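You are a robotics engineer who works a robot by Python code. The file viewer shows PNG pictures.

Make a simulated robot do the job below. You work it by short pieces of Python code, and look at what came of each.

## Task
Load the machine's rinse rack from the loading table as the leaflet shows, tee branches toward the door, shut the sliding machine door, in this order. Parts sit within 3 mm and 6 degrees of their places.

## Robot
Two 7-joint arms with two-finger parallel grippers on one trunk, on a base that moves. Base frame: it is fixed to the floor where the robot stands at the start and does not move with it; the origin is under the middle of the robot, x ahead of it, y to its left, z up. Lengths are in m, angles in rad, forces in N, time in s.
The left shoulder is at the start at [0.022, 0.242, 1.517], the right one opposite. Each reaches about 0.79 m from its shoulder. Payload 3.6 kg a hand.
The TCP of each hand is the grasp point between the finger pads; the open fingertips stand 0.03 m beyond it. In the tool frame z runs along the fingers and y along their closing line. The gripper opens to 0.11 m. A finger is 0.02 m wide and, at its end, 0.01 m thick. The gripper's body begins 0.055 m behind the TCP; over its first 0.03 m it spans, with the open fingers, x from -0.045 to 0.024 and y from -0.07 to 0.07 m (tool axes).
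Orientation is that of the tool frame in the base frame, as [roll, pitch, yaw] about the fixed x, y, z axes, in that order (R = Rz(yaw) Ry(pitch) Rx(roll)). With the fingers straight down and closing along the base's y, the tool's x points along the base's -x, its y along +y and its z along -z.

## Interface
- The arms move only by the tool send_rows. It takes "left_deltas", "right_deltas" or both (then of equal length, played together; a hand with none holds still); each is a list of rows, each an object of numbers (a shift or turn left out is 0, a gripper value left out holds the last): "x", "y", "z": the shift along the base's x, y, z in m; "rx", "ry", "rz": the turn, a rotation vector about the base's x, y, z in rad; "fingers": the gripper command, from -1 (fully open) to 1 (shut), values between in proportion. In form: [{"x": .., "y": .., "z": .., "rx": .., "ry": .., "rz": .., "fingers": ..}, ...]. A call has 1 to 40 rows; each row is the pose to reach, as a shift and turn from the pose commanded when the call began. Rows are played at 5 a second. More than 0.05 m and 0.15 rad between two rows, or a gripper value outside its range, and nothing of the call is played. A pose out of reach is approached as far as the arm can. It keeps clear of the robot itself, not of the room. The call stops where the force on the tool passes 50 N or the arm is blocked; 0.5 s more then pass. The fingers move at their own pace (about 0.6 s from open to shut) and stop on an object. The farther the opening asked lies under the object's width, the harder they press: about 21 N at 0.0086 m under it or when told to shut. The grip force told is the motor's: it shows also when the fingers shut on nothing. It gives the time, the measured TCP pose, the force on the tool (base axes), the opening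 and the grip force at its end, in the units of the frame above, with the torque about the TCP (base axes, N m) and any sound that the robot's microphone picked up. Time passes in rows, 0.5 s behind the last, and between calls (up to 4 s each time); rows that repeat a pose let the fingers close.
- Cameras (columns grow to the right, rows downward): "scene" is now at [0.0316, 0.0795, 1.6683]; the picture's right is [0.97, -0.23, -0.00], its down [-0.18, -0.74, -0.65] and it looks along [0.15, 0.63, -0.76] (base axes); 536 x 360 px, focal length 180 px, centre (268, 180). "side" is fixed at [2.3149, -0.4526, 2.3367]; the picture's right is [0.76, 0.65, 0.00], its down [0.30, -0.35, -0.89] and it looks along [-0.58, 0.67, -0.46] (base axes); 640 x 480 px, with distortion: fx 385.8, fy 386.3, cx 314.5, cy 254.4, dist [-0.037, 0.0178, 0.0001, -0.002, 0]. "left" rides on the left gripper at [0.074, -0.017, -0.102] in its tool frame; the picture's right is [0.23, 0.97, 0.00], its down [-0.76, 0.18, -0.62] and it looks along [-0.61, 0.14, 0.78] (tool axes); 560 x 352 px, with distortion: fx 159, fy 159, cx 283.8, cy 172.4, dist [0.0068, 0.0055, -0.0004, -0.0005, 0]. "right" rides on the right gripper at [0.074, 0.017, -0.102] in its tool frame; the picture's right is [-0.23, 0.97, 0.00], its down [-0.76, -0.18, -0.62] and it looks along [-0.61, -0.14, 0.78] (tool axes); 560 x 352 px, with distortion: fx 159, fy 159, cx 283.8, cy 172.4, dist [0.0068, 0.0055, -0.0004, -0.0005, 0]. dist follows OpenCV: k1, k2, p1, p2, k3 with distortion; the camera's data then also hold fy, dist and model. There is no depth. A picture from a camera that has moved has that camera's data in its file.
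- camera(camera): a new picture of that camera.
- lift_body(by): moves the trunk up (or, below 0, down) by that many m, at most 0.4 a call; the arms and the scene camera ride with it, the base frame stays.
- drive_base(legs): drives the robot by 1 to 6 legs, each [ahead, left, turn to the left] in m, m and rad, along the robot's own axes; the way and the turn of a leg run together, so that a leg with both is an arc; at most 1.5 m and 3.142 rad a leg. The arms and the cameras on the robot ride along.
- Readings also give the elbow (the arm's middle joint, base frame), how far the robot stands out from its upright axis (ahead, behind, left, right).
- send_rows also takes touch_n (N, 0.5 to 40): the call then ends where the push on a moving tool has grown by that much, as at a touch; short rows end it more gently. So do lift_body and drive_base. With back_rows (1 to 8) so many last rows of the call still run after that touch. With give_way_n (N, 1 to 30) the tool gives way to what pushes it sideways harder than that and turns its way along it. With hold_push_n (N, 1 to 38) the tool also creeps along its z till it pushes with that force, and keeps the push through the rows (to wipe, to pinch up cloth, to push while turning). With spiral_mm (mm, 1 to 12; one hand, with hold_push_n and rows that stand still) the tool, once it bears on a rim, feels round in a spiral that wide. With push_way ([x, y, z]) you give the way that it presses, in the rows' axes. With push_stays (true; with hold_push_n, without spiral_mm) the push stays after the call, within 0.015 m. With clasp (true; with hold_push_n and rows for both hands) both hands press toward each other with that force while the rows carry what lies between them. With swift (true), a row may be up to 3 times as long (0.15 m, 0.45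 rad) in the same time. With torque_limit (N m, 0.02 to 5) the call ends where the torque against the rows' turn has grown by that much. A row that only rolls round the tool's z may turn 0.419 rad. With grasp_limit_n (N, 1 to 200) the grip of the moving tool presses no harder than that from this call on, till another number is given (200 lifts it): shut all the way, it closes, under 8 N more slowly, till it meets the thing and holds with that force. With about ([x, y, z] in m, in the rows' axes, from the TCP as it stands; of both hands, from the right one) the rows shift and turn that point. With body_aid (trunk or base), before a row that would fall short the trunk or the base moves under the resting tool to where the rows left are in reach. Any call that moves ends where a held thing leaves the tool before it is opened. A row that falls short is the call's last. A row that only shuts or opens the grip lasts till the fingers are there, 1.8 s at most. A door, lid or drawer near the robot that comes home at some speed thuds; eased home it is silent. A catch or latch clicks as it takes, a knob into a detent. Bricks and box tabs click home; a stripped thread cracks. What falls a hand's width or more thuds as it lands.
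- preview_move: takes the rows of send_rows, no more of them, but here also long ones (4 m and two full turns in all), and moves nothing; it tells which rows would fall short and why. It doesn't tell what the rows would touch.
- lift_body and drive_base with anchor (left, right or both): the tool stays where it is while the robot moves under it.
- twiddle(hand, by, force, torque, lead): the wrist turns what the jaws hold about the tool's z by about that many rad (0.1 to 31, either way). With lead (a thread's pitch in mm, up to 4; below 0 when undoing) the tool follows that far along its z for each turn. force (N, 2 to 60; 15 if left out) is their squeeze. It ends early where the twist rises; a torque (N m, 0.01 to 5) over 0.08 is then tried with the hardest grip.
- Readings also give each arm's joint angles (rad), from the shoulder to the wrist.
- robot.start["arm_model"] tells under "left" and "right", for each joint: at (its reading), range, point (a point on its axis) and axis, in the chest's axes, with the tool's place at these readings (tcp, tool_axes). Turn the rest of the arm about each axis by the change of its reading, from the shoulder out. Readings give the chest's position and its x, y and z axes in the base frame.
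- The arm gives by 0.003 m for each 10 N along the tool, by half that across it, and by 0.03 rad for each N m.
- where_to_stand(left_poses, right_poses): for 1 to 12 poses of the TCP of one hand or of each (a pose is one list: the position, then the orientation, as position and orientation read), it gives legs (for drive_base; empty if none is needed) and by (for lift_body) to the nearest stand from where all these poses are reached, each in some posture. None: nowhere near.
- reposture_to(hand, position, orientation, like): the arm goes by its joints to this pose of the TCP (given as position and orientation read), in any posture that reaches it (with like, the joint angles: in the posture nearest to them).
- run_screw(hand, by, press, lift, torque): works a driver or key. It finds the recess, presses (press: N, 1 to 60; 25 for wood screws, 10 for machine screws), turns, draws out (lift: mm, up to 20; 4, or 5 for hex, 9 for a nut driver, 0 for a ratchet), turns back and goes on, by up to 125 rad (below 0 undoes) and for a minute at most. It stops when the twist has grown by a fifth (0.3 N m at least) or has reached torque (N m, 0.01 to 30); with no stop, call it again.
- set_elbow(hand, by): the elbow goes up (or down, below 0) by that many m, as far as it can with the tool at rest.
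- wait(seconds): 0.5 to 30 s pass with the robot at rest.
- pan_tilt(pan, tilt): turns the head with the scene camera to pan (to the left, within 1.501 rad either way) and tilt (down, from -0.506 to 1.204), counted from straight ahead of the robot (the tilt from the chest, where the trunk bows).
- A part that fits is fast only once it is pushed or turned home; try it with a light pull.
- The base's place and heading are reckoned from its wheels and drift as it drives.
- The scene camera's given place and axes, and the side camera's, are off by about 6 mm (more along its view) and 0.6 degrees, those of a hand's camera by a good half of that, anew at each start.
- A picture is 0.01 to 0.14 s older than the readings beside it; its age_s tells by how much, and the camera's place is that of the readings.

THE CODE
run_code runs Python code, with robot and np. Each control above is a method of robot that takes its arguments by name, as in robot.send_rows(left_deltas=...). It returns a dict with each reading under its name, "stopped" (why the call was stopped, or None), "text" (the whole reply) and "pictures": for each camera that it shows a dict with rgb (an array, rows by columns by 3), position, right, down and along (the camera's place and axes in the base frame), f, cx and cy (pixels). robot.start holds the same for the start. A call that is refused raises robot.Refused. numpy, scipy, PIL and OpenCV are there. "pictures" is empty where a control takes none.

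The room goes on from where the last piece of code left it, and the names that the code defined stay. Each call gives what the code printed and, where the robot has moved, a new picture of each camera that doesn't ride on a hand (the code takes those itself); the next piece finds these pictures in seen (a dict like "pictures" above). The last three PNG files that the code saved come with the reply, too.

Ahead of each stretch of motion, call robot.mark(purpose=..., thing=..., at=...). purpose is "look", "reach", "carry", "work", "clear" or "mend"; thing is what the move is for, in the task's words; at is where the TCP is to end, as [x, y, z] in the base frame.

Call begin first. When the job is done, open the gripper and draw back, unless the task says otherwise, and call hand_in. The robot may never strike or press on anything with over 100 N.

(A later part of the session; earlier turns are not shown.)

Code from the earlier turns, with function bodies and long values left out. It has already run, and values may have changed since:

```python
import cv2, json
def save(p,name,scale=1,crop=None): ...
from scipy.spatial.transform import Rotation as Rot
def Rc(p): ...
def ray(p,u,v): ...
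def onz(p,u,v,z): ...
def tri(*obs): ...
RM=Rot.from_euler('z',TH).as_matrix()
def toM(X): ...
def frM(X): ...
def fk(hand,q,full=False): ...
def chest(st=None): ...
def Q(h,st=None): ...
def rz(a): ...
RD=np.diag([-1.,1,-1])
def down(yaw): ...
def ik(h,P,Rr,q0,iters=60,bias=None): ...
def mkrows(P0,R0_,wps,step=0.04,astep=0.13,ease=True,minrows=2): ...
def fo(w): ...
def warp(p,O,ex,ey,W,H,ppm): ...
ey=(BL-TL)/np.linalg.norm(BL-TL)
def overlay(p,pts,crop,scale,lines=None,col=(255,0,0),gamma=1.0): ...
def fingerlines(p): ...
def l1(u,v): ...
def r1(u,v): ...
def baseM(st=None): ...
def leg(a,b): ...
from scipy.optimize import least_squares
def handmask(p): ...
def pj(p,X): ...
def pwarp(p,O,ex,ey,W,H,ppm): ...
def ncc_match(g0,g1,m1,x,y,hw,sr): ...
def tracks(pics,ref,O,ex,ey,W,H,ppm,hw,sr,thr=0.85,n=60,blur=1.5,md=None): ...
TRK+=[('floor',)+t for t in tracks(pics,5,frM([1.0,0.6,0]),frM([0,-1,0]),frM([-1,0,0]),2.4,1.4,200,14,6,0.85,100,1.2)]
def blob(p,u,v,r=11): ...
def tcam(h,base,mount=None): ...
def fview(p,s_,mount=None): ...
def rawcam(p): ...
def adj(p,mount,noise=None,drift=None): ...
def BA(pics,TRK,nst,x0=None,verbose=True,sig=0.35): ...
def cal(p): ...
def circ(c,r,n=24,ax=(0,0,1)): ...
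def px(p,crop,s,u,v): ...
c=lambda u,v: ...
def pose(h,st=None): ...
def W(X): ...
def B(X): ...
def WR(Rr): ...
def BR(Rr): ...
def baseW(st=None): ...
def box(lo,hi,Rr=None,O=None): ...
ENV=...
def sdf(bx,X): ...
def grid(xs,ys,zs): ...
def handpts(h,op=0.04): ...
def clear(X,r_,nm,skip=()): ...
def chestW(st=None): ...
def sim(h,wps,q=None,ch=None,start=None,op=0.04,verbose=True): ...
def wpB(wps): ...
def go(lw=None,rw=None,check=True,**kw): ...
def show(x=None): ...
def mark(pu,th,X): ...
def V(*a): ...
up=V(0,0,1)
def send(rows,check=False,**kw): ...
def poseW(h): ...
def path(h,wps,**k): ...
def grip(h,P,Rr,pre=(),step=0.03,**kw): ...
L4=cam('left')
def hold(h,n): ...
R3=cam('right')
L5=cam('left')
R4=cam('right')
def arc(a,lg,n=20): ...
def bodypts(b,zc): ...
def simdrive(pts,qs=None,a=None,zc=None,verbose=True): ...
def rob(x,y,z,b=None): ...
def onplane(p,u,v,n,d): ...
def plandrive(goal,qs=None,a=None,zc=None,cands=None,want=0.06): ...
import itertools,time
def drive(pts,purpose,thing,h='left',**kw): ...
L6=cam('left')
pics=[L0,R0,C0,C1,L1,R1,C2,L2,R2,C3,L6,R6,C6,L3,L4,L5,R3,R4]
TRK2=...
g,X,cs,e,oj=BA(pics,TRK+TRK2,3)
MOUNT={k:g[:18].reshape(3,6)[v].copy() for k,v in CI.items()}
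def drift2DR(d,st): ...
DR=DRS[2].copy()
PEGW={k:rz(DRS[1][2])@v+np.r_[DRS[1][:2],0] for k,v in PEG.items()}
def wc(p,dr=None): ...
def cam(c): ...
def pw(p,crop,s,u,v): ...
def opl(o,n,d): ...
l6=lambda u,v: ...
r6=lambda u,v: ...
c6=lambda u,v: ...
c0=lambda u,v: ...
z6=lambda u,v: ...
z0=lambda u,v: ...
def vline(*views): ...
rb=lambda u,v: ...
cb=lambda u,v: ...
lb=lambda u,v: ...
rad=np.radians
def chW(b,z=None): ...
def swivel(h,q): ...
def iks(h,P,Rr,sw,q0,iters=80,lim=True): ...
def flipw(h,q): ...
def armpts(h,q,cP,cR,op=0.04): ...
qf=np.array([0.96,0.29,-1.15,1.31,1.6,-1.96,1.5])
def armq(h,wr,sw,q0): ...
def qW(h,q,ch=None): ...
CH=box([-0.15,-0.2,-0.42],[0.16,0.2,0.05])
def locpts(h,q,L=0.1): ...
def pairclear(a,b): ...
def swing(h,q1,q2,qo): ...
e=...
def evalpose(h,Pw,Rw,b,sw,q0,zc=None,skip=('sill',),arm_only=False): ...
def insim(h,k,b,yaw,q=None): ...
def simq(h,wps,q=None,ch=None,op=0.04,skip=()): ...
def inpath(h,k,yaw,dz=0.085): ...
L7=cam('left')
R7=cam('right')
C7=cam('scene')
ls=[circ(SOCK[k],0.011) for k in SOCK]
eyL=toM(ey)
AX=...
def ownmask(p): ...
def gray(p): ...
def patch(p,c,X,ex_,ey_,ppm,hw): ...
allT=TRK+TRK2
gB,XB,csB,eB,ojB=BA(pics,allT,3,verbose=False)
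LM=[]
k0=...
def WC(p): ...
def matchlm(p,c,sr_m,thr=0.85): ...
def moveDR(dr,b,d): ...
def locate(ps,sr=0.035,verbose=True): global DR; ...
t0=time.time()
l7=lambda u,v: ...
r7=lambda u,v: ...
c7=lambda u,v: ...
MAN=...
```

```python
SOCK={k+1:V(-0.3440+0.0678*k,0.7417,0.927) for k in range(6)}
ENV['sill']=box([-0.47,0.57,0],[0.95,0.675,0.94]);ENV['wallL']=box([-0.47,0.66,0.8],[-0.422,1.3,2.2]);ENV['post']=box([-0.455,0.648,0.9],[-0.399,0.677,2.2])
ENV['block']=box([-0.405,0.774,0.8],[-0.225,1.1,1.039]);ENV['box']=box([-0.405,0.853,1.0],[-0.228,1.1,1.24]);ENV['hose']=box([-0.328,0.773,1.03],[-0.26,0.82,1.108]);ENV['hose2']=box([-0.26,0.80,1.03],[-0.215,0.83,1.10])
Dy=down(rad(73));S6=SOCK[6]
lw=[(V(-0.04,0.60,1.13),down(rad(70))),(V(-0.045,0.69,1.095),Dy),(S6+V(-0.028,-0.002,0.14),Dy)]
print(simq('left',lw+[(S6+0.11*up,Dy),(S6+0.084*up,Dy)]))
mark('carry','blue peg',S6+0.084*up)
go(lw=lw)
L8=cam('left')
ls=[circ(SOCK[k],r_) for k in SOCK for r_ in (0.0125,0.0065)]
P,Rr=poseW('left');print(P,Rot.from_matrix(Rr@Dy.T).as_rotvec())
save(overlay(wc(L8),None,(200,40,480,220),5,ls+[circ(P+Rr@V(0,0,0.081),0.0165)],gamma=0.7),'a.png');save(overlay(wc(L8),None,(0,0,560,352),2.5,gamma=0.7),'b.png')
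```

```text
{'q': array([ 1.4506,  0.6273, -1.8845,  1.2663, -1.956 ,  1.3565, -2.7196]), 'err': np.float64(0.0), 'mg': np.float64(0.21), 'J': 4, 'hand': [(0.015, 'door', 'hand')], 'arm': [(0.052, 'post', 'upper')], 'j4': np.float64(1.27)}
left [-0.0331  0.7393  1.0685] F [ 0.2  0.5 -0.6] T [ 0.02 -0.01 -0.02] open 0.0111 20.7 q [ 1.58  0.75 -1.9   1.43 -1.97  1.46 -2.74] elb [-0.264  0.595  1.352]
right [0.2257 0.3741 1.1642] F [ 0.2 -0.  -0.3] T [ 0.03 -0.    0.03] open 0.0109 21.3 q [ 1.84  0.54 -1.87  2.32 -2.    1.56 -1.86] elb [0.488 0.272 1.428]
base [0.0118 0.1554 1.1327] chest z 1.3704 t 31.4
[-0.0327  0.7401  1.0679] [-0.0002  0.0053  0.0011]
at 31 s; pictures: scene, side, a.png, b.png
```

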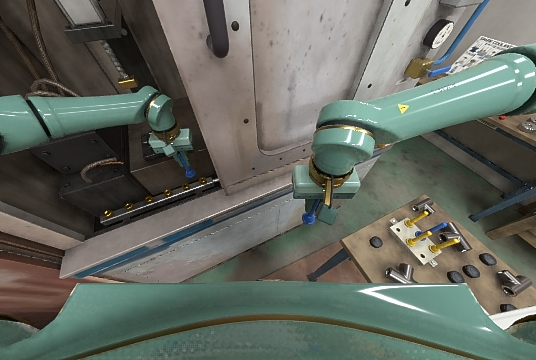

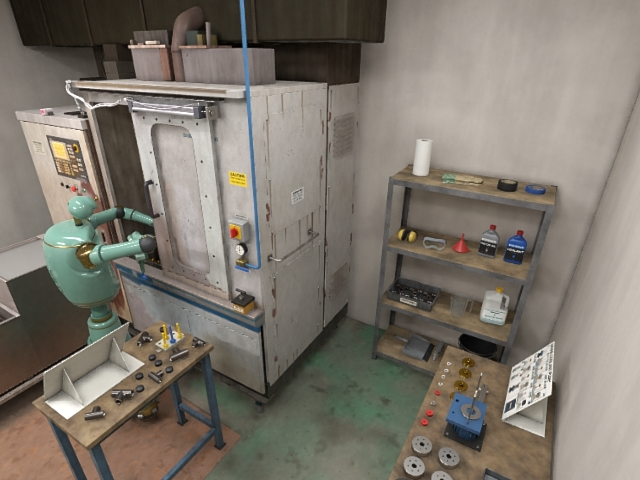

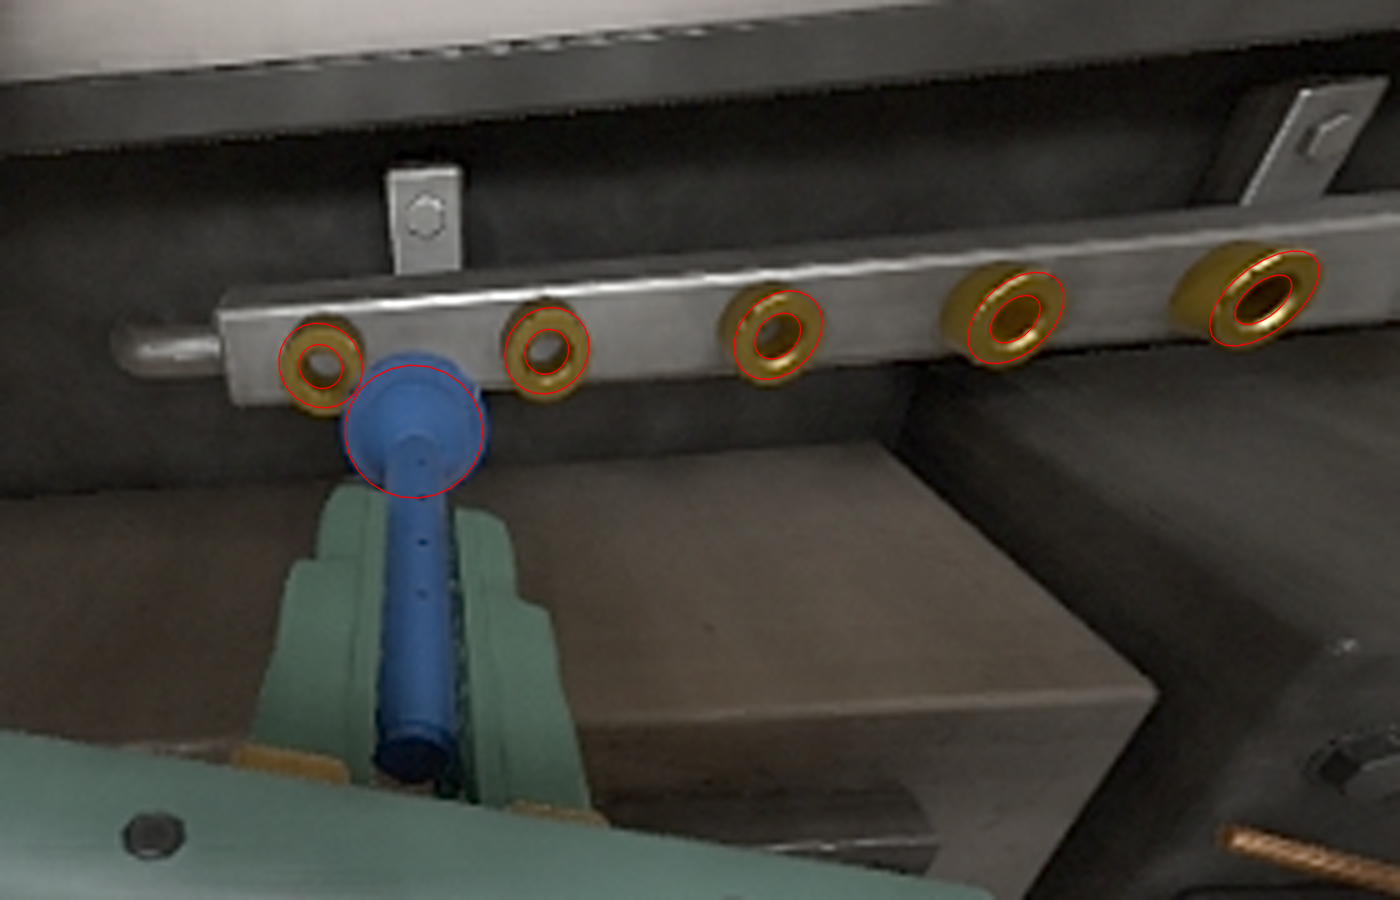

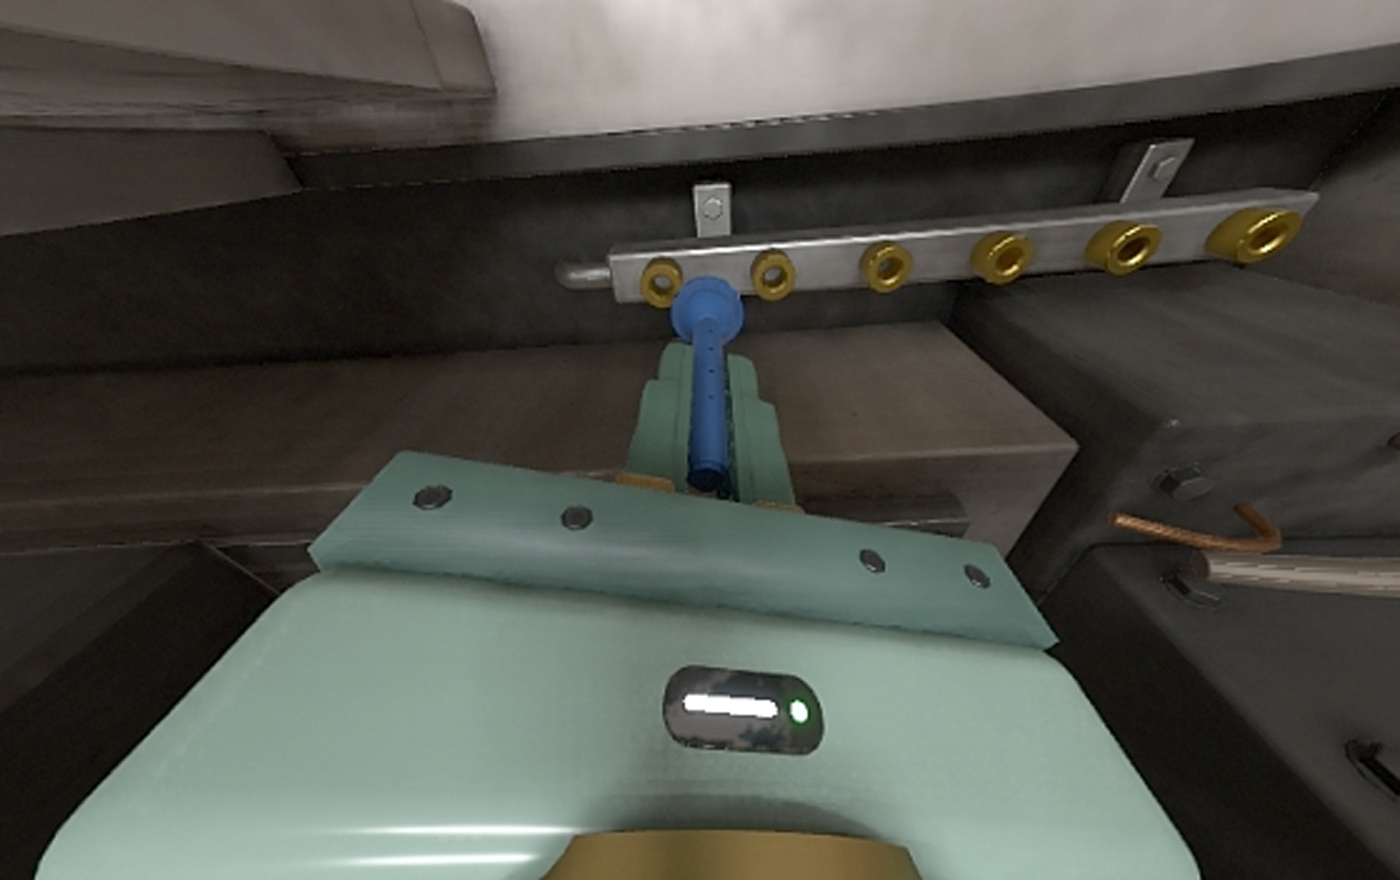

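```python
def insert(h,P,Rr,tn=7,over=0.002):
    P0,R0_=poseW(h);n=max(2,int(np.ceil(np.linalg.norm(P-over*up-P0)/0.005)));z=np.linspace(P0[2],P[2]-over,n+1)[1:]
    return send({h:[(V(P[0],P[1],zz),Rr,None) for zz in z]},touch_n=tn)
go(lw=[(S6+V(-0.004,0,0.122),Dy),(S6+0.109*up,Dy)],step=0.025)
L9=cam('left');P,Rr=poseW('left');print(P-S6,Rot.from_matrix(Rr@Dy.T).as_rotvec())
save(overlay(wc(L9),None,(230,60,400,160),8,ls+[circ(P+Rr@V(0,0,0.081),0.0165)],gamma=0.7),'a.png')
insert('left',S6+0.084*up,Dy)
L10=cam('left');P,Rr=poseW('left');print(P-S6,Rot.from_matrix(Rr@Dy.T).as_rotvec())
save(overlay(wc(L10),None,(230,60,400,160),8,ls,gamma=0.7),'b.png')
```

```text
left [-0.0048  0.7414  1.0354] F [-0.3  0.2 -0.4] T [-0.   -0.01  0.03] open 0.0111 21.5 q [ 1.5   0.66 -1.88  1.32 -1.96  1.4  -2.72] elb [-0.233  0.598  1.328]
right [0.2256 0.374  1.1643] F [-0.3 -0.2 -1.5] T [ 0.02 -0.01 -0.01] open 0.0109 21.4 q [ 1.84  0.54 -1.87  2.32 -2.    1.56 -1.86] elb [0.488 0.272 1.428]
base [0.0118 0.1554 1.1327] chest z 1.3704 t 32.4
[ 0.     -0.0003  0.1084] [ 0.001  -0.0037  0.0014]
STOPPED: stopped in row 5 (left hand): the force on the tool changed by as much as was asked; the commanded pose now lies on the row's line, as far along as the tool got
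left [-0.0049  0.7414  1.0283] F [-0.1 -0.4 -0.3] T [ 0.02 -0.   -0.03] open 0.0111 21.0 q [ 1.48  0.64 -1.88  1.29 -1.96  1.38 -2.72] elb [-0.229  0.595  1.325]
right [0.2259 0.3741 1.1645] F [ 0.5 -0.5 -0.2] T [-0.01 -0.04  0.01] open 0.0109 21.3 q [ 1.84  0.55 -1.87  2.32 -1.99  1.56 -1.86] elb [0.489 0.272 1.429]
base [0.0118 0.1554 1.1327] chest z 1.3703 t 33.8
NOTE ["stopped in row 5 (left hand): the force on the tool changed by as much as was asked; the commanded pose now lies on the row's line, as far along as the tool got"]
[-0.0001  0.0003  0.1005] [ 0.0008 -0.0037  0.0019]
at 34 s; pictures: scene, side, a.png, b.png
```

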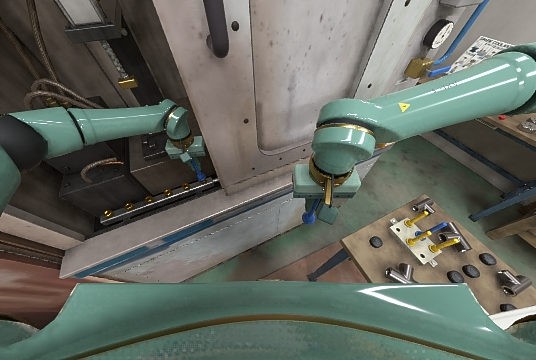

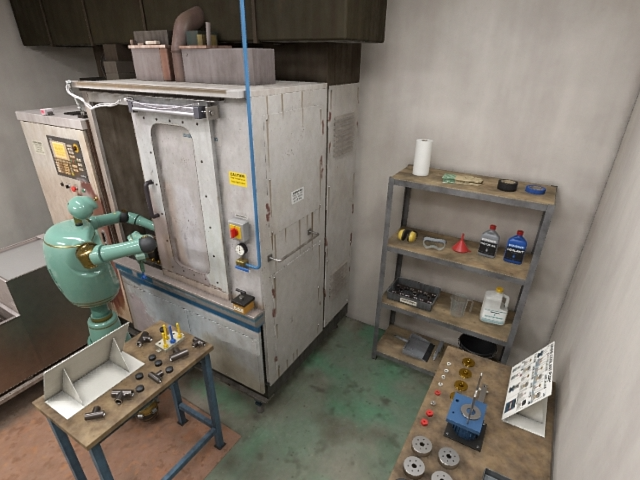

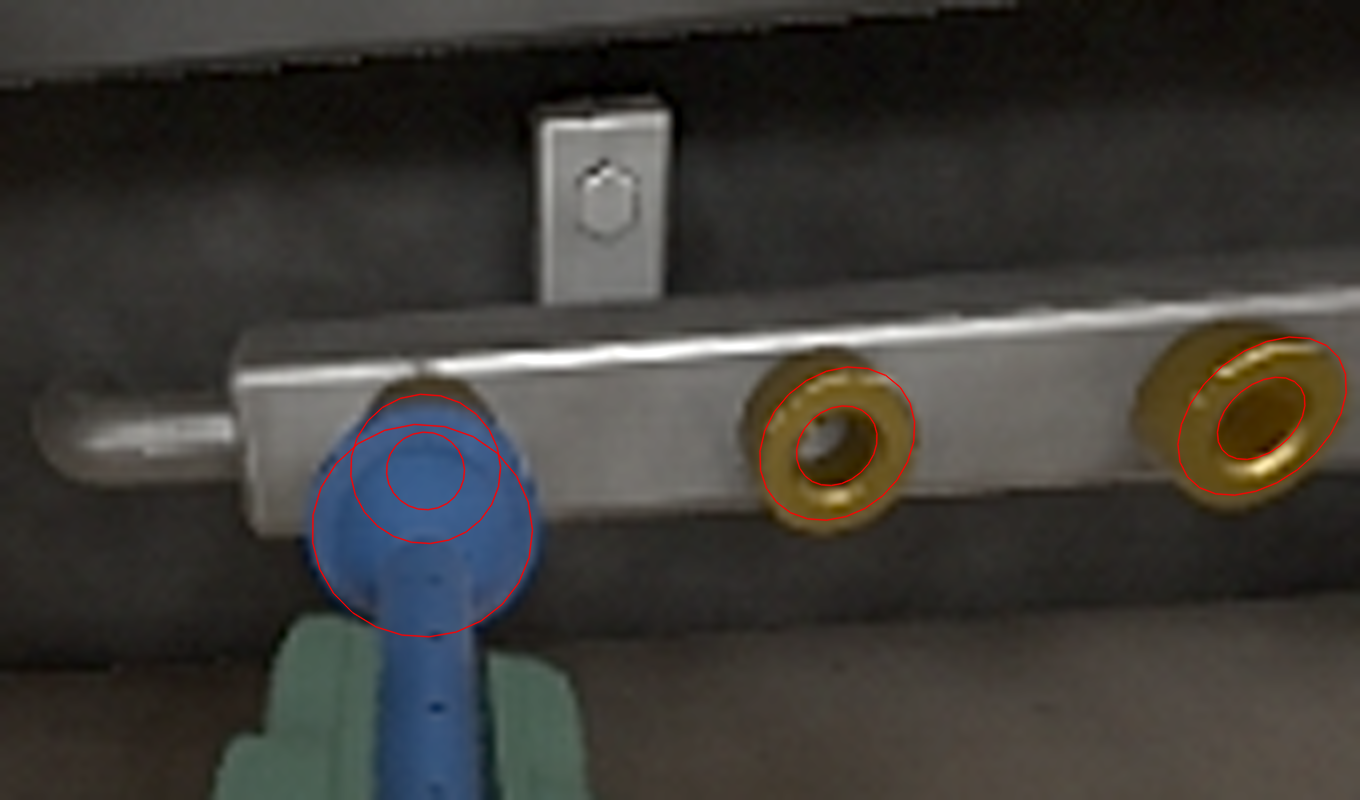

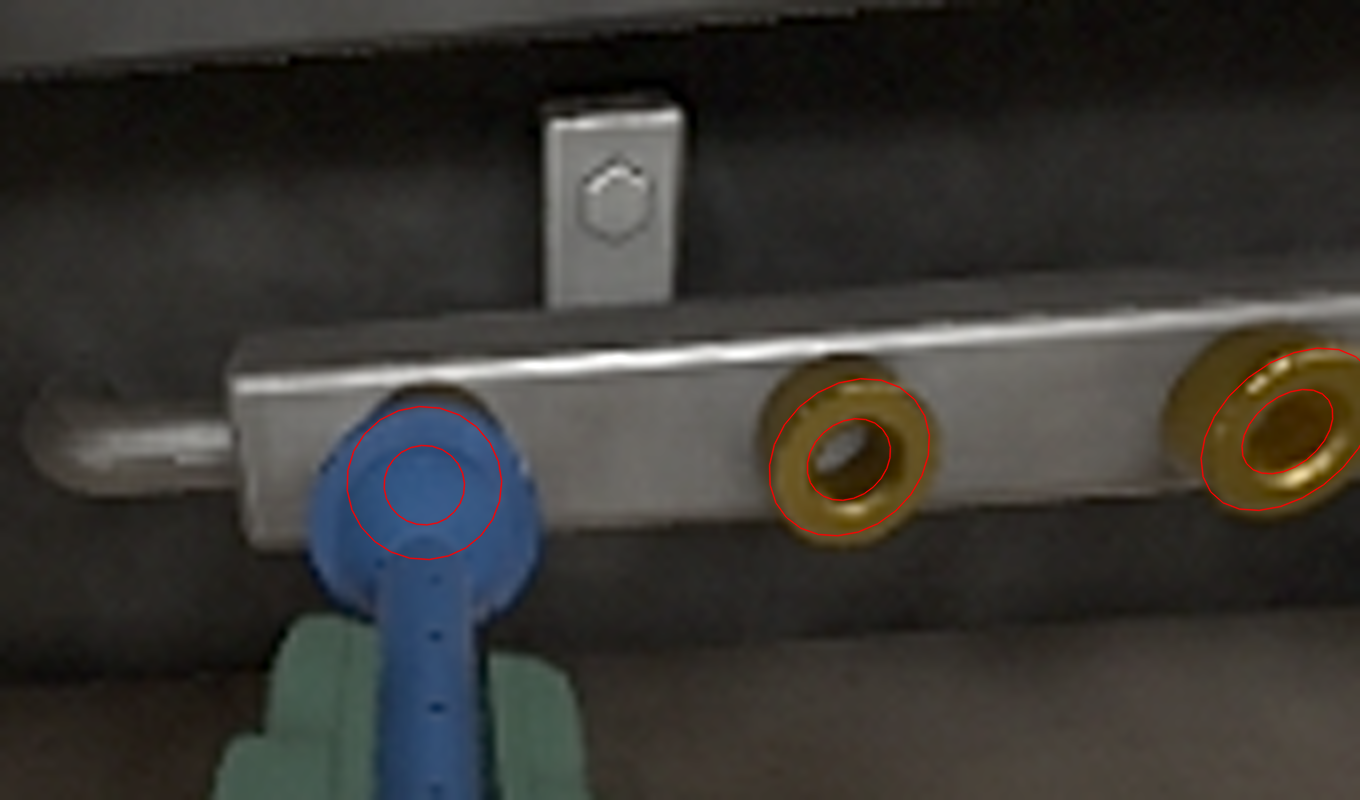

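```python
def csw(p):
    c=dict(csB[[id(x) for x in pics].index(id(p))]);c['position']=toM(c['position']);c['right'],c['down'],c['along']=Rc(c)@RM;return c
def darkblob(p,uv,r):
    G=gray(p);u,v=int(round(uv[0])),int(round(uv[1]));w=G[v-r:v+r+1,u-r:u+r+1];bg=np.median(np.r_[w[0],w[-1],w[:,0],w[:,-1]]);m=np.clip((bg*0.8-w)/(bg*0.8-w.min()*1.3-10),0,1)
    yy,xx=np.mgrid[-r:r+1,-r:r+1];return u+(m*xx).sum()/m.sum(),v+(m*yy).sum()/m.sum()
Hh=np.r_[PEGW['BnL'][:2],0.876];o=[]
for p in (L5,R3,R4):
    c=csw(p);uv=pj(c,Hh)[0][0];o.append((c,)+darkblob(p,uv,9 if p is not R4 else 13));print(uv,o[-1][1:],onz(*o[-1],0.876))
Hh,e_=tri(*o);print('hole',Hh,e_)
c=csw(L4);inCam=Rc(c)@(Hh-c['position']);t_=tcam('left',L4,MOUNT['left']);print('collar foot in tool',t_['position']+Rc(t_).T@inCam)
def shift(p0,p1,box_):
    a_=cv2.resize(p0['rgb'][box_[1]:box_[3],box_[0]:box_[2]].astype(np.float32),None,fx=6,fy=6,interpolation=cv2.INTER_CUBIC);b_=cv2.resize(p1['rgb'][box_[1]:box_[3],box_[0]:box_[2]].astype(np.float32),None,fx=6,fy=6,interpolation=cv2.INTER_CUBIC)
    return a_,b_
def bluem(p):
    x=p['rgb'].astype(np.float32);return np.clip(((x[...,2]-x[...,0])/(x.sum(2)+20)-0.06)/0.14,0,1)
for p in (L4,L5,L6,L8,L9,L10):
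    m=bluem(p)[105:135,262:305];yy,xx=np.mgrid[105:135,262:305];print(round((m*xx).sum()/m.sum(),2),round((m*yy).sum()/m.sum(),2),round(m.sum(),1))
ims=[warp(wc(p),V(-0.16,0.7617,0.927),V(1,0,0),V(0,-1,0),0.18,0.04,8000) for p in (L8,L9,L10)]
for im in ims:
    for k in (4,5,6):
        for r_ in (0.0065,0.013): cv2.circle(im,(int((SOCK[k][0]+0.16)*8000),160),int(r_*8000),(255,0,0),1,cv2.LINE_AA)
save(np.vstack(ims),'a.png')
```

```text
[251.0216  51.7251] (np.float64(250.4140696501767), np.float64(50.94443495367171)) [0.5808 0.2555 0.876 ]
[348.6881  95.5331] (np.float64(348.4682102105721), np.float64(95.42220995316227)) [0.5815 0.2563 0.876 ]
[371.2524 107.0073] (np.float64(371.18535117197587), np.float64(106.7975268128859)) [0.5814 0.2565 0.876 ]
hole [0.5808 0.2557 0.8778] [0.0001, 0.0001, 0.0001]
collar foot in tool [ 0.0025 -0.0008  0.0825]
282.35 123.31 561.4
282.61 123.21 587.0
282.51 123.28 583.3
282.65 123.54 624.1
282.52 123.48 616.3
282.56 123.4 618.6
at 34 s; pictures: a.png
```

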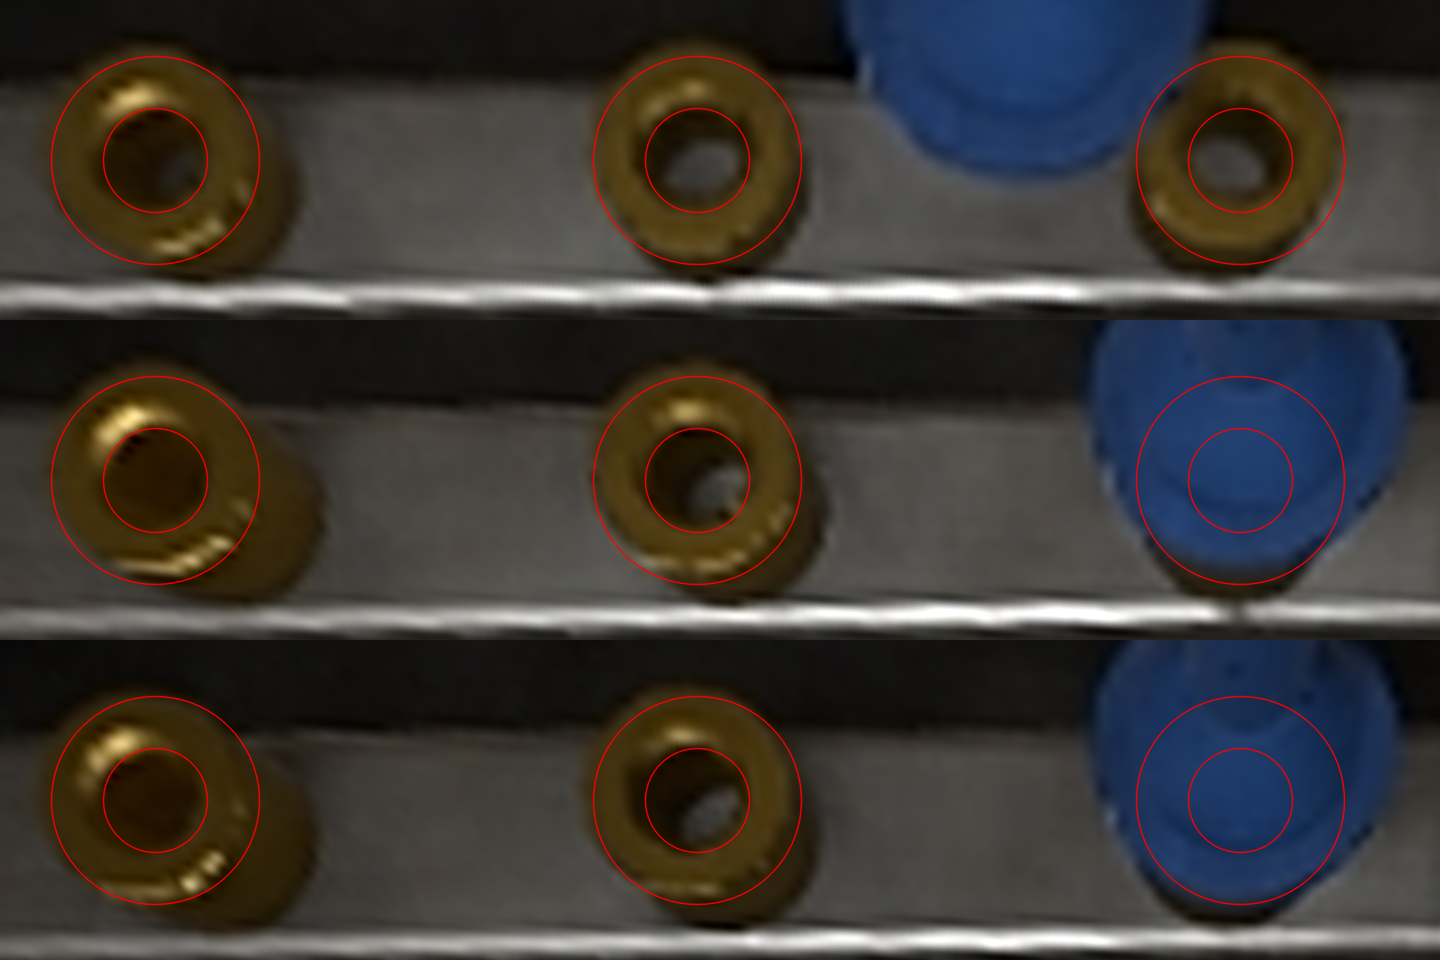

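```python
def brassm(p):
    x=cv2.GaussianBlur(p['rgb'].astype(np.float32),(0,0),0.5);return (x[...,0]-x[...,2])/(x.sum(2)+20)
from scipy.ndimage import map_coordinates
def sil(c,P,r,h,n=40):
    """outline of an upright cylinder (top centre P) in the picture"""
    pts=np.vstack([circ(P,r,64),circ(P-h*up,r,64)]);uv=pj(c,pts)[0];return cv2.convexHull(uv.astype(np.float32))[:,0].astype(float)
def edgepts(F,poly,lev,reach=3.0,n=48,sign=1):
    cen=poly.mean(0);out=[]
    for a_ in np.linspace(0,2*np.pi,n,endpoint=False):
        d=V(np.cos(a_),np.sin(a_));r0=polyrad(poly,cen,d);t=np.linspace(r0-reach,r0+reach,31);q=cen+t[:,None]*d
        if q.min()<1 or q[:,0].max()>F.shape[1]-2 or q[:,1].max()>F.shape[0]-2: continue
        f=sign*map_coordinates(F,[q[:,1],q[:,0]],order=1);hi,lo=f[:8].max(),f[-4:].mean()
        if hi-lo<lev or lo<-0.06*sign*0-0.06: continue
        th=(hi+lo)/2;k=np.where((f[:-1]>=th)&(f[1:]<th))[0]
        if len(k): k=k[-1];out.append(q[k]+(q[k+1]-q[k])*(f[k]-th)/(f[k]-f[k+1]))
    return np.array(out)
def polyrad(poly,cen,d):
    e_=np.roll(poly,-1,0)-poly;n=np.c_[e_[:,1],-e_[:,0]];off=((poly-cen)*n).sum(1);den=n@d;m=den*off>1e-12
    return (off[m]/den[m]).min()
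def polydist(poly,q):
    e_=np.roll(poly,-1,0)-poly;n=np.c_[e_[:,1],-e_[:,0]];n/=np.linalg.norm(n,axis=1)[:,None]+1e-12;n*=np.sign(((poly-poly.mean(0))*n).sum(1))[:,None]
    return (q@n.T-(poly*n).sum(1)).max(1)
obs=[]
for p,ks in ((L8,(1,2,3,4,5,6)),(L9,(2,3,4,5)),(L10,(2,3,4,5)),(L7,(1,2,3,4,5)),(R7,(4,5,6))):
    F=brassm(p)
    for k in ks:
        q=edgepts(F,sil(WC(p),SOCK[k]+V(-0.0005,0.0012,0),0.0135,0.014),0.1)
        if len(q)>10: obs.append((p,k,q))
def f(x): return np.concatenate([polydist(sil(WC(p),V(x[0]+x[1]*(k-1),x[2]+x[6]*(k-1),x[3]),x[4],x[5]),q) for p,k,q in obs])
s_=least_squares(f,[-0.3445,0.0678,0.743,0.927,0.0135,0.014,0],loss='cauchy',f_scale=0.3,x_scale=0.001,diff_step=None,jac=lambda x:np.array([(f(x+1e-4*np.eye(7)[i])-f(x-1e-4*np.eye(7)[i]))/2e-4 for i in range(7)]).T)
print(np.round(s_.x,5),np.median(np.abs(s_.fun)),len(obs))
SX=s_.x.copy();SOCK={k:V(SX[0]+SX[1]*(k-1),SX[2]+SX[6]*(k-1),SX[3]) for k in range(1,7)}
def njac(f,h=1e-4): return lambda x:np.array([(f(x+h*np.eye(len(x))[i])-f(x-h*np.eye(len(x))[i]))/(2*h) for i in range(len(x))]).T
def sockfix(p,ks):
    F=brassm(p);d=np.zeros(2);c=wc(p)
    for reach in (5,2.5):
        ob=[(k,edgepts(F,sil(c,SOCK[k]+np.r_[d,0],SX[4],SX[5]),0.1,reach)) for k in ks];ob=[o for o in ob if len(o[1])>8]
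        f=lambda x:np.concatenate([polydist(sil(c,SOCK[k]+np.r_[x,0],SX[4],SX[5]),q) for k,q in ob])
        s_=least_squares(f,d,jac=njac(f),loss='cauchy',f_scale=0.3,x_scale=0.001);d=s_.x
    return np.r_[d,0],round(np.median(np.abs(s_.fun)),2),len(s_.fun)
for p in (L8,L9,L10): print(sockfix(p,(4,5)),sockfix(p,(5,)))
print(SOCK[6])
```

```text
[-0.3443  0.0677  0.7419  0.9284  0.0126  0.0172  0.0004] 0.29418256620516203 22
(array([-0.0001,  0.0004,  0.    ]), np.float64(0.23), 96) (array([-0.0002,  0.0006,  0.    ]), np.float64(0.18), 48)
(array([0.0005, 0.0003, 0.    ]), np.float64(0.27), 96) (array([0.0003, 0.0004, 0.    ]), np.float64(0.19), 48)
(array([-0.0005, -0.0003,  0.    ]), np.float64(0.26), 96) (array([-0.0006, -0.0003,  0.    ]), np.float64(0.26), 48)
[-0.0056  0.7441  0.9284]
at 34 s; pictures: none, as the robot has not moved
```

```python
def brassm(p):
    x=cv2.GaussianBlur(p['rgb'].astype(np.float32),(0,0),0.4);return (x[...,0]-x[...,2])/255.
def edgepts(F,poly,lev,reach=3.0,n=48):
    cen=poly.mean(0);out=[]
    for a_ in np.linspace(0,2*np.pi,n,endpoint=False):
        d=V(np.cos(a_),np.sin(a_));r0=polyrad(poly,cen,d);t=np.arange(r0-reach-2,r0+reach+2,0.1);q=cen+t[:,None]*d
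        if q.min()<1 or q[:,0].max()>F.shape[1]-2 or q[:,1].max()>F.shape[0]-2: continue
        f=map_coordinates(F,[q[:,1],q[:,0]],order=1);gr=f[:-30]-f[30:];ok=(f[30:]<0.06)&(f[30:]>-0.06)
        if not ok.any(): continue
        k=np.where(ok,gr,-1).argmax();hi,lo=f[k],f[k+30]
        if hi-lo<lev: continue
        th=(hi+lo)/2;j=k+np.where((f[k:k+30]>=th)&(f[k+1:k+31]<th))[0][-1];out.append(q[j]+(q[j+1]-q[j])*(f[j]-th)/(f[j]-f[j+1]))
    return np.array(out)
def sockfix(p,ks,dr=None):
    F=brassm(p);d=np.zeros(2);c=wc(p)
    for reach in (4,1.5):
        ob=[(k,edgepts(F,sil(c,SOCK[k]+np.r_[d,0],SX[4],SX[5]),0.06,reach)) for k in ks];ob=[o for o in ob if len(o[1])>8]
        f=lambda x:np.concatenate([polydist(sil(c,SOCK[k]+np.r_[x,0],SX[4],SX[5]),q) for k,q in ob])
        s_=least_squares(f,d,jac=njac(f),loss='cauchy',f_scale=0.3,x_scale=0.001);d=s_.x
    return np.r_[d,0],round(float(np.median(np.abs(s_.fun))),2),len(s_.fun)
obs=[]
for p,ks in ((L8,(1,2,3,4,5,6)),(L9,(2,3,4,5)),(L10,(2,3,4,5)),(L7,(1,2,3,4,5)),(R7,(4,5,6))):
    F=brassm(p)
    for k in ks:
        q=edgepts(F,sil(WC(p),SOCK[k],0.0126,0.016),0.06,2)
        if len(q)>10: obs.append((p,k,q))
pl=[L8,L9,L10,L7,R7];pi=lambda p:[id(a) for a in pl].index(id(p))
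def f(x): return np.r_[np.concatenate([polydist(sil(WC(p),V(x[0]+x[1]*(k-1),x[2]+x[6]*(k-1),x[3])+x[7+3*pi(p):10+3*pi(p)],x[4],x[5]),q) for p,k,q in obs]),x[7:]/0.0015]
s_=least_squares(f,np.r_[SX[:7],np.zeros(15)],loss='soft_l1',f_scale=0.3,x_scale=0.001,jac=njac(f))
print(np.round(s_.x,5),np.median(np.abs(s_.fun)),len(obs))
SX=s_.x[:7].copy();SOCK={k:V(SX[0]+SX[1]*(k-1),SX[2]+SX[6]*(k-1),SX[3]) for k in range(1,7)}
for p in (L8,L9,L10): print(sockfix(p,(4,5)),sockfix(p,(5,)))
print(SOCK[6])
```

```text
[-0.3451  0.0679  0.7414  0.9274  0.0122  0.0168  0.0006  0.0003  0.0001 -0.0001  0.0002  0.0001 -0.0005 -0.0004 -0.0009  0.0006 -0.0004  0.0003 -0.0006
  0.0002 -0.      0.0014] 0.2097022188434039 22
(array([ 0.0001, -0.0002,  0.    ]), 0.27, 96) (array([0.    , 0.0002, 0.    ]), 0.3, 48)
(array([ 0.0004, -0.0002,  0.    ]), 0.27, 96) (array([ 0.0004, -0.0001,  0.    ]), 0.24, 48)
(array([-0.0007, -0.0008,  0.    ]), 0.24, 96) (array([-0.0008, -0.0006,  0.    ]), 0.26, 48)
[-0.0057  0.7442  0.9274]
at 34 s; pictures: none, as the robot has not moved
```

```python
off=V(0.0025,-0.0008,0.0825)
S6=SOCK[6]+V(-0.0007,-0.0007,0);T=S6-Dy@off;P,Rr=poseW('left');print(T-P)
mark('mend','blue peg',T)
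rows=[(V(*(P[:2]+T[:2])/2,P[2]+0.0015),Dy,None),(V(*T[:2],P[2]+0.0015),Dy,None)]+[(V(*T[:2],z),Dy,None) for z in np.linspace(P[2]-0.002,T[2]-0.002,5)]
send({'left':rows},touch_n=7)
L11=cam('left');P,Rr=poseW('left');print(P-T,Rot.from_matrix(Rr@Dy.T).as_rotvec(),sockfix(L11,(4,5)))
save(overlay(wc(L11),None,(230,60,400,160),8,gamma=0.7),'b.png')
```

```text
[-0.0013  0.0041 -0.0176]
left [-0.005   0.7459  1.0105] F [ 0.5 -2.   5.2] T [-0.1  -0.08  0.01] open 0.0111 20.8 q [ 1.44  0.62 -1.88  1.24 -1.95  1.35 -2.75] elb [-0.225  0.598  1.315]
right [0.2262 0.3725 1.165 ] F [ 0.8  0.1 -0.4] T [0.01 0.01 0.05] open 0.0109 20.9 q [ 1.84  0.55 -1.87  2.32 -1.99  1.56 -1.86] elb [0.489 0.272 1.429]
base [0.0118 0.1554 1.1327] chest z 1.3713 t 35.6
NOTE ['heard: snap']
[ 0.0012 -0.0002 -0.0001] [ 0.0016  0.0014 -0.0084] (array([ 0.0001, -0.0002,  0.    ]), 0.27, 96)
at 36 s; pictures: scene, side, b.png
```

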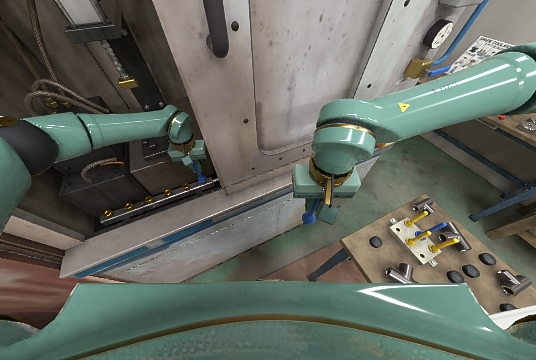

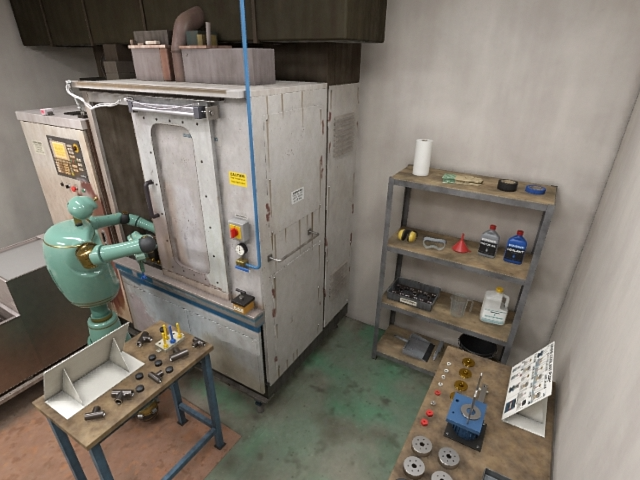

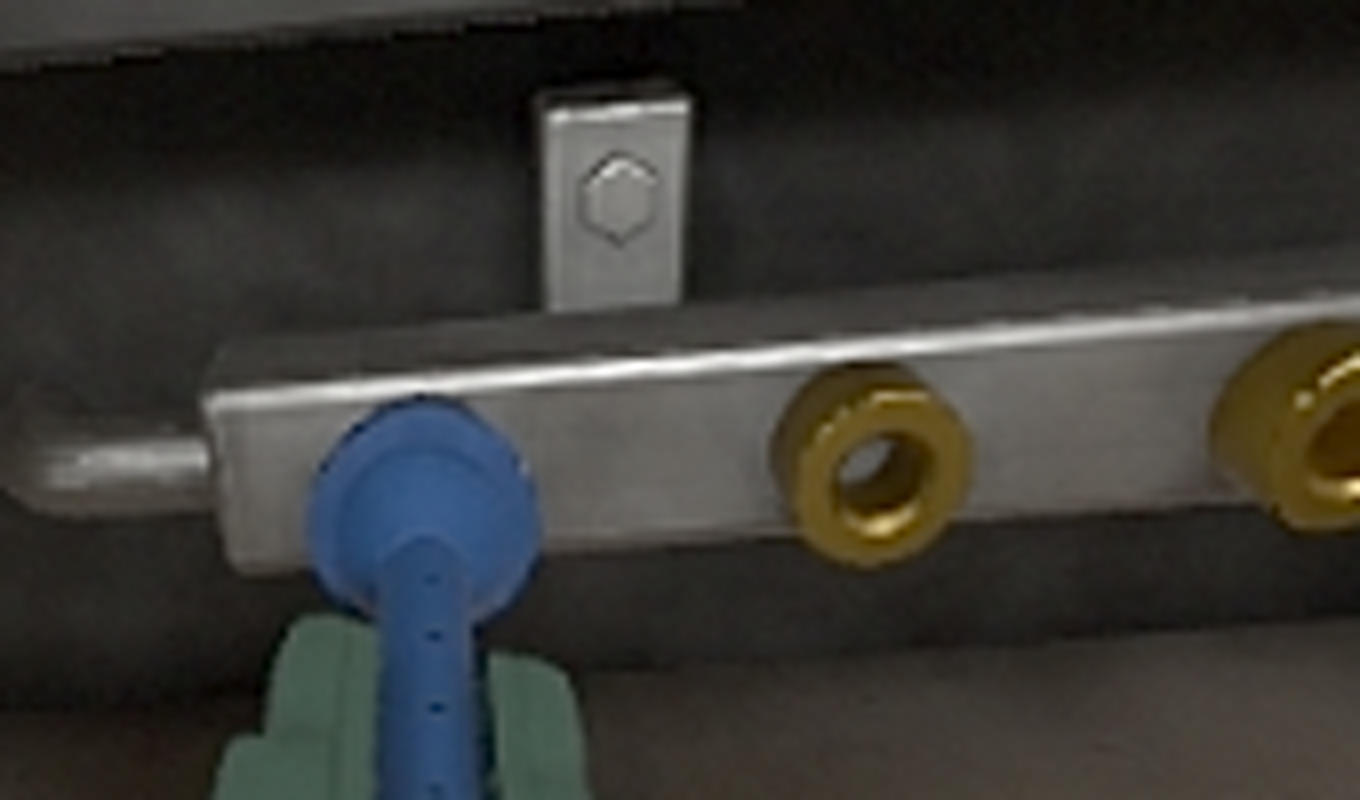

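```python
P,Rr=poseW('left');hd=baseW()[2]
lw=[(P+V(-0.001,-0.002,0.04),Dy),(P+V(-0.02,-0.02,0.085),Dy),(V(-0.06,0.62,1.14),down(rad(69))),(rob(0.29,0.17,1.16),down(hd))]
x=simq('left',lw);print(x)
mark('clear','blue peg',lw[-1][0])
send({'left':[(P+0.001*up,Rr,fo(0.032))]+path('left',lw)},check=True)
for u_,w_,hd_ in itertools.product((-0.30,-0.26,-0.22),(0.15,0.18),(95,102,110)):
    b=(u_,w_,rad(hd_));x=simq('right',inpath('right',4,98),ch=chW(b));x.pop('q')
    print((u_,w_,hd_),simdrive([b],verbose=False)[0][:4],*x.values())
```

```text
{'q': array([ 1.7754,  0.8368, -1.8286,  2.4192, -2.0997,  1.676 , -2.0751]), 'err': np.float64(0.0), 'mg': np.float64(0.09), 'J': 4, 'hand': [(0.032, 'door', 'hand')], 'arm': [(0.048, 'post', 'upper')], 'j4': np.float64(1.29)}
left [-0.0196  0.4887  1.1589] F [-0.4  0.1  0. ] T [ 0.01  0.01 -0.04] open 0.0325 0.1 q [ 1.76  0.83 -1.83  2.42 -2.11  1.68 -2.07] elb [-0.285  0.586  1.395]
right [0.2261 0.3742 1.165 ] F [-0.2  0.3 -0.7] T [ 0.03 -0.01  0.02] open 0.0109 21.2 q [ 1.84  0.55 -1.87  2.32 -1.99  1.56 -1.86] elb [0.489 0.272 1.429]
base [0.0118 0.1554 1.1327] chest z 1.3716 t 38.9
(-0.3, 0.15, 95) (0.009, 'cabinet', 'left', 'upper') 0.0487 0.02 7 [(0.011, 'hose2', 'hand')] [(0.04, 'door', 'fore')] 0.72
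(-0.3, 0.15, 102) (0.015, 'cabinet', 'left', 'upper') 0.0 0.04 7 [(0.022, 'hose2', 'hand')] [(0.024, 'handle', 'fore')] 1.0
(-0.3, 0.15, 110) (-0.004, 'handle', 'right', 'upper') 0.0001 0.11 4 [(0.022, 'hose2', 'hand')] [(0.005, 'handle', 'fore')] 1.24
(-0.3, 0.18, 95) (0.002, 'cabinet', 'left', 'upper') 0.0 0.05 7 [(0.022, 'hose2', 'hand')] [(0.02, 'handle', 'fore')] 1.0
(-0.3, 0.18, 102) (-0.002, 'handle', 'right', 'upper') 0.0 0.16 4 [(0.022, 'hose2', 'hand')] [(0.001, 'handle', 'fore')] 1.22
(-0.3, 0.18, 110) (-0.027, 'handle', 'right', 'upper') 0.0001 0.08 4 [(0.022, 'hose2', 'hand')] [(-0.018, 'handle', 'upper')] 1.41
(-0.26, 0.15, 95) (0.016, 'cabinet', 'left', 'upper') 0.0462 0.02 7 [(0.012, 'hose2', 'hand')] [(0.028, 'handle', 'fore')] 0.62
(-0.26, 0.15, 102) (0.014, 'handle', 'right', 'upper') 0.0001 0.07 7 [(0.022, 'hose2', 'hand')] [(0.008, 'handle', 'fore')] 0.94
(-0.26, 0.15, 110) (-0.012, 'handle', 'right', 'upper') 0.0 0.14 4 [(0.022, 'hose2', 'hand')] [(-0.014, 'handle', 'upper')] 1.19
(-0.26, 0.18, 95) (0.007, 'cabinet', 'left', 'upper') 0.0001 0.08 7 [(0.022, 'hose2', 'hand')] [(0.004, 'handle', 'fore')] 0.94
(-0.26, 0.18, 102) (-0.012, 'handle', 'right', 'upper') 0.0 0.18 4 [(0.022, 'hose2', 'hand')] [(-0.017, 'handle', 'upper')] 1.17
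(-0.26, 0.18, 110) (-0.033, 'handle', 'right', 'upper') 0.0 0.12 4 [(0.022, 'hose2', 'hand')] [(-0.04, 'handle', 'upper')] 1.37
(-0.22, 0.15, 95) (0.022, 'cabinet', 'left', 'upper') 0.0603 0.02 7 [(0.01, 'hose2', 'hand')] [(0.016, 'handle', 'fore')] 0.44
(-0.22, 0.15, 102) (0.005, 'handle', 'right', 'upper') 0.0001 0.08 7 [(0.022, 'hose2', 'hand')] [(-0.005, 'handle', 'fore')] 0.85
(-0.22, 0.15, 110) (-0.021, 'handle', 'right', 'upper') 0.0 0.17 4 [(0.022, 'hose2', 'hand')] [(-0.029, 'handle', 'upper')] 1.13
(-0.22, 0.18, 95) (0.012, 'handle', 'right', 'upper') 0.0001 0.09 7 [(0.022, 'hose2', 'hand')] [(-0.007, 'handle', 'fore')] 0.84
(-0.22, 0.18, 102) (-0.022, 'handle', 'right', 'upper') 0.0001 0.2 4 [(0.022, 'hose2', 'hand')] [(-0.029, 'handle', 'upper')] 1.09
(-0.22, 0.18, 110) (-0.046, 'handle', 'right', 'upper') 0.0 0.16 4 [(0.022, 'hose2', 'hand')] [(-0.054, 'handle', 'upper')] 1.31
at 39 s; pictures: scene, side
```

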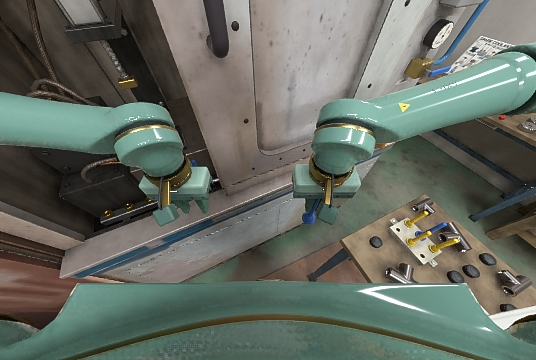

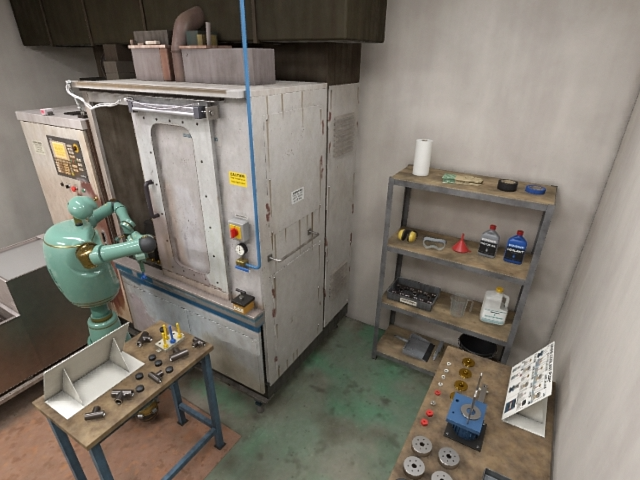

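```python
bF=(-0.22,0.0,rad(88))
print(simdrive([bF],verbose=False)[:2])
def swing(h,q1,q2,qo,ch,L=0.1):
    o='right' if h=='left' else 'left';A_,B_=fk(h,q1)[0],fk(h,q2)[0];other=locpts(o,qo);cP,cR=ch;dev=0;ce=(1,);cc=1;co=1;zmin=9
    for t in np.linspace(0,1,11):
        qq=q1+t*(q2-q1);P,Rr=fk(h,qq);s_=np.clip((P-A_)@(B_-A_)/((B_-A_)@(B_-A_)),0,1);dev=max(dev,np.linalg.norm(P-A_-s_*(B_-A_)));zmin=min(zmin,P[2])
        a=locpts(h,qq,L);ce=min(ce,clear(cP+a[0]@cR.T,a[1],a[2])[0]);cc=min(cc,(sdf(CH,a[0][20:])-a[1][20:]).min());co=min(co,pairclear(a,other))
    return float(round(dev,3)),ce,float(round(cc,3)),float(round(co,3)),float(round(min(A_[2],B_[2])-zmin,3))
res=[]
for x,y,z,ti,tp in itertools.product((0.35,0.39),(0.18,0.22),(-0.24,-0.29),(0.5,0.8),(0.2,0.5)):
    q1={}
    for h,sg in (('left',1),('right',-1)):
        Rt=Rot.from_rotvec([-sg*ti,-tp,0]).as_matrix()@RD;q=Q(h)
        for P,Rr,f in mkrows(*fk(h,q),[(V(x,sg*y,z),Rt)]): q,e=ik(h,P,Rr,q)
        q1[h]=q
    for sw,xe,ze,te in ((55,0.36,-0.27,0.0),(50,0.38,-0.26,0.35)):
        q2={h:iks(h,V(xe,sg*0.17,ze),Rot.from_euler('y',-te).as_matrix()@RD,rad(sw),qf)[0] for h,sg in (('left',1),('right',-1))}
        a=swing('left',q1['left'],q2['left'],q1['right'],chW(bF),0.03);b=swing('right',q1['right'],q2['right'],q2['left'],chW(bF))
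        res.append((max(a[0],b[0]),min(a[1][0],b[1][0],a[2],b[2],a[3],b[3]),(x,y,z,ti,tp,sw),a,b,np.round(q1['left'],2),np.round(q2['left'],2)))
for x in sorted(res,key=lambda x:max(x[0]-0.18,0)*3-x[1])[:6]: print(*x)
```

```text
[(0.057, 'cabinet', 'left', 'upper', (-0.05, 0.13, 1.23)), (0.063, 'post', 'left', 'upper', (-0.01, 0.15, 1.17))]
0.152 0.079 (0.35, 0.22, -0.29, 0.8, 0.2, 50) (0.152, (0.079, 'tank', 'upper'), 0.08, 0.271, 0.0) (0.149, (0.106, 'door', 'peg'), 0.08, 0.169, 0.0) [ 1.23  1.3  -1.74  2.08 -1.35  0.62 -2.96] [ 0.63  0.6  -0.79  2.24  1.64 -2.48  2.01]
0.179 0.079 (0.39, 0.18, -0.29, 0.8, 0.2, 50) (0.179, (0.079, 'tank', 'upper'), 0.08, 0.206, 0.0) (0.176, (0.113, 'sill', 'peg'), 0.08, 0.137, 0.0) [ 1.2   1.13 -1.65  1.98 -1.46  0.65 -2.8 ] [ 0.63  0.6  -0.79  2.24  1.64 -2.48  2.01]
0.173 0.079 (0.39, 0.22, -0.29, 0.8, 0.2, 50) (0.173, (0.079, 'tank', 'upper'), 0.08, 0.27, 0.0) (0.171, (0.096, 'door', 'peg'), 0.08, 0.179, 0.0) [ 1.1   1.21 -1.53  1.93 -1.36  0.74 -2.98] [ 0.63  0.6  -0.79  2.24  1.64 -2.48  2.01]
0.179 0.078 (0.39, 0.22, -0.24, 0.8, 0.5, 50) (0.179, (0.079, 'tank', 'upper'), 0.08, 0.255, 0.0) (0.179, (0.078, 'door', 'peg'), 0.08, 0.187, 0.0) [ 1.33  1.35 -1.75  2.17 -1.61  0.39 -2.65] [ 0.63  0.6  -0.79  2.24  1.64 -2.48  2.01]
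0.161 0.077 (0.39, 0.22, -0.29, 0.8, 0.5, 50) (0.161, (0.079, 'tank', 'upper'), 0.08, 0.272, 0.0) (0.156, (0.077, 'door', 'peg'), 0.08, 0.191, 0.0) [ 1.25  1.28 -1.83  2.08 -1.55  0.25 -2.72] [ 0.63  0.6  -0.79  2.24  1.64 -2.48  2.01]
0.166 0.073 (0.35, 0.18, -0.29, 0.8, 0.2, 50) (0.166, (0.079, 'tank', 'upper'), 0.073, 0.206, 0.0) (0.164, (0.114, 'door', 'peg'), 0.073, 0.117, 0.0) [ 1.21  1.21 -1.72  2.12 -1.56  0.58 -2.68] [ 0.63  0.6  -0.79  2.24  1.64 -2.48  2.01]
at 39 s; pictures: none, as the robot has not moved
```

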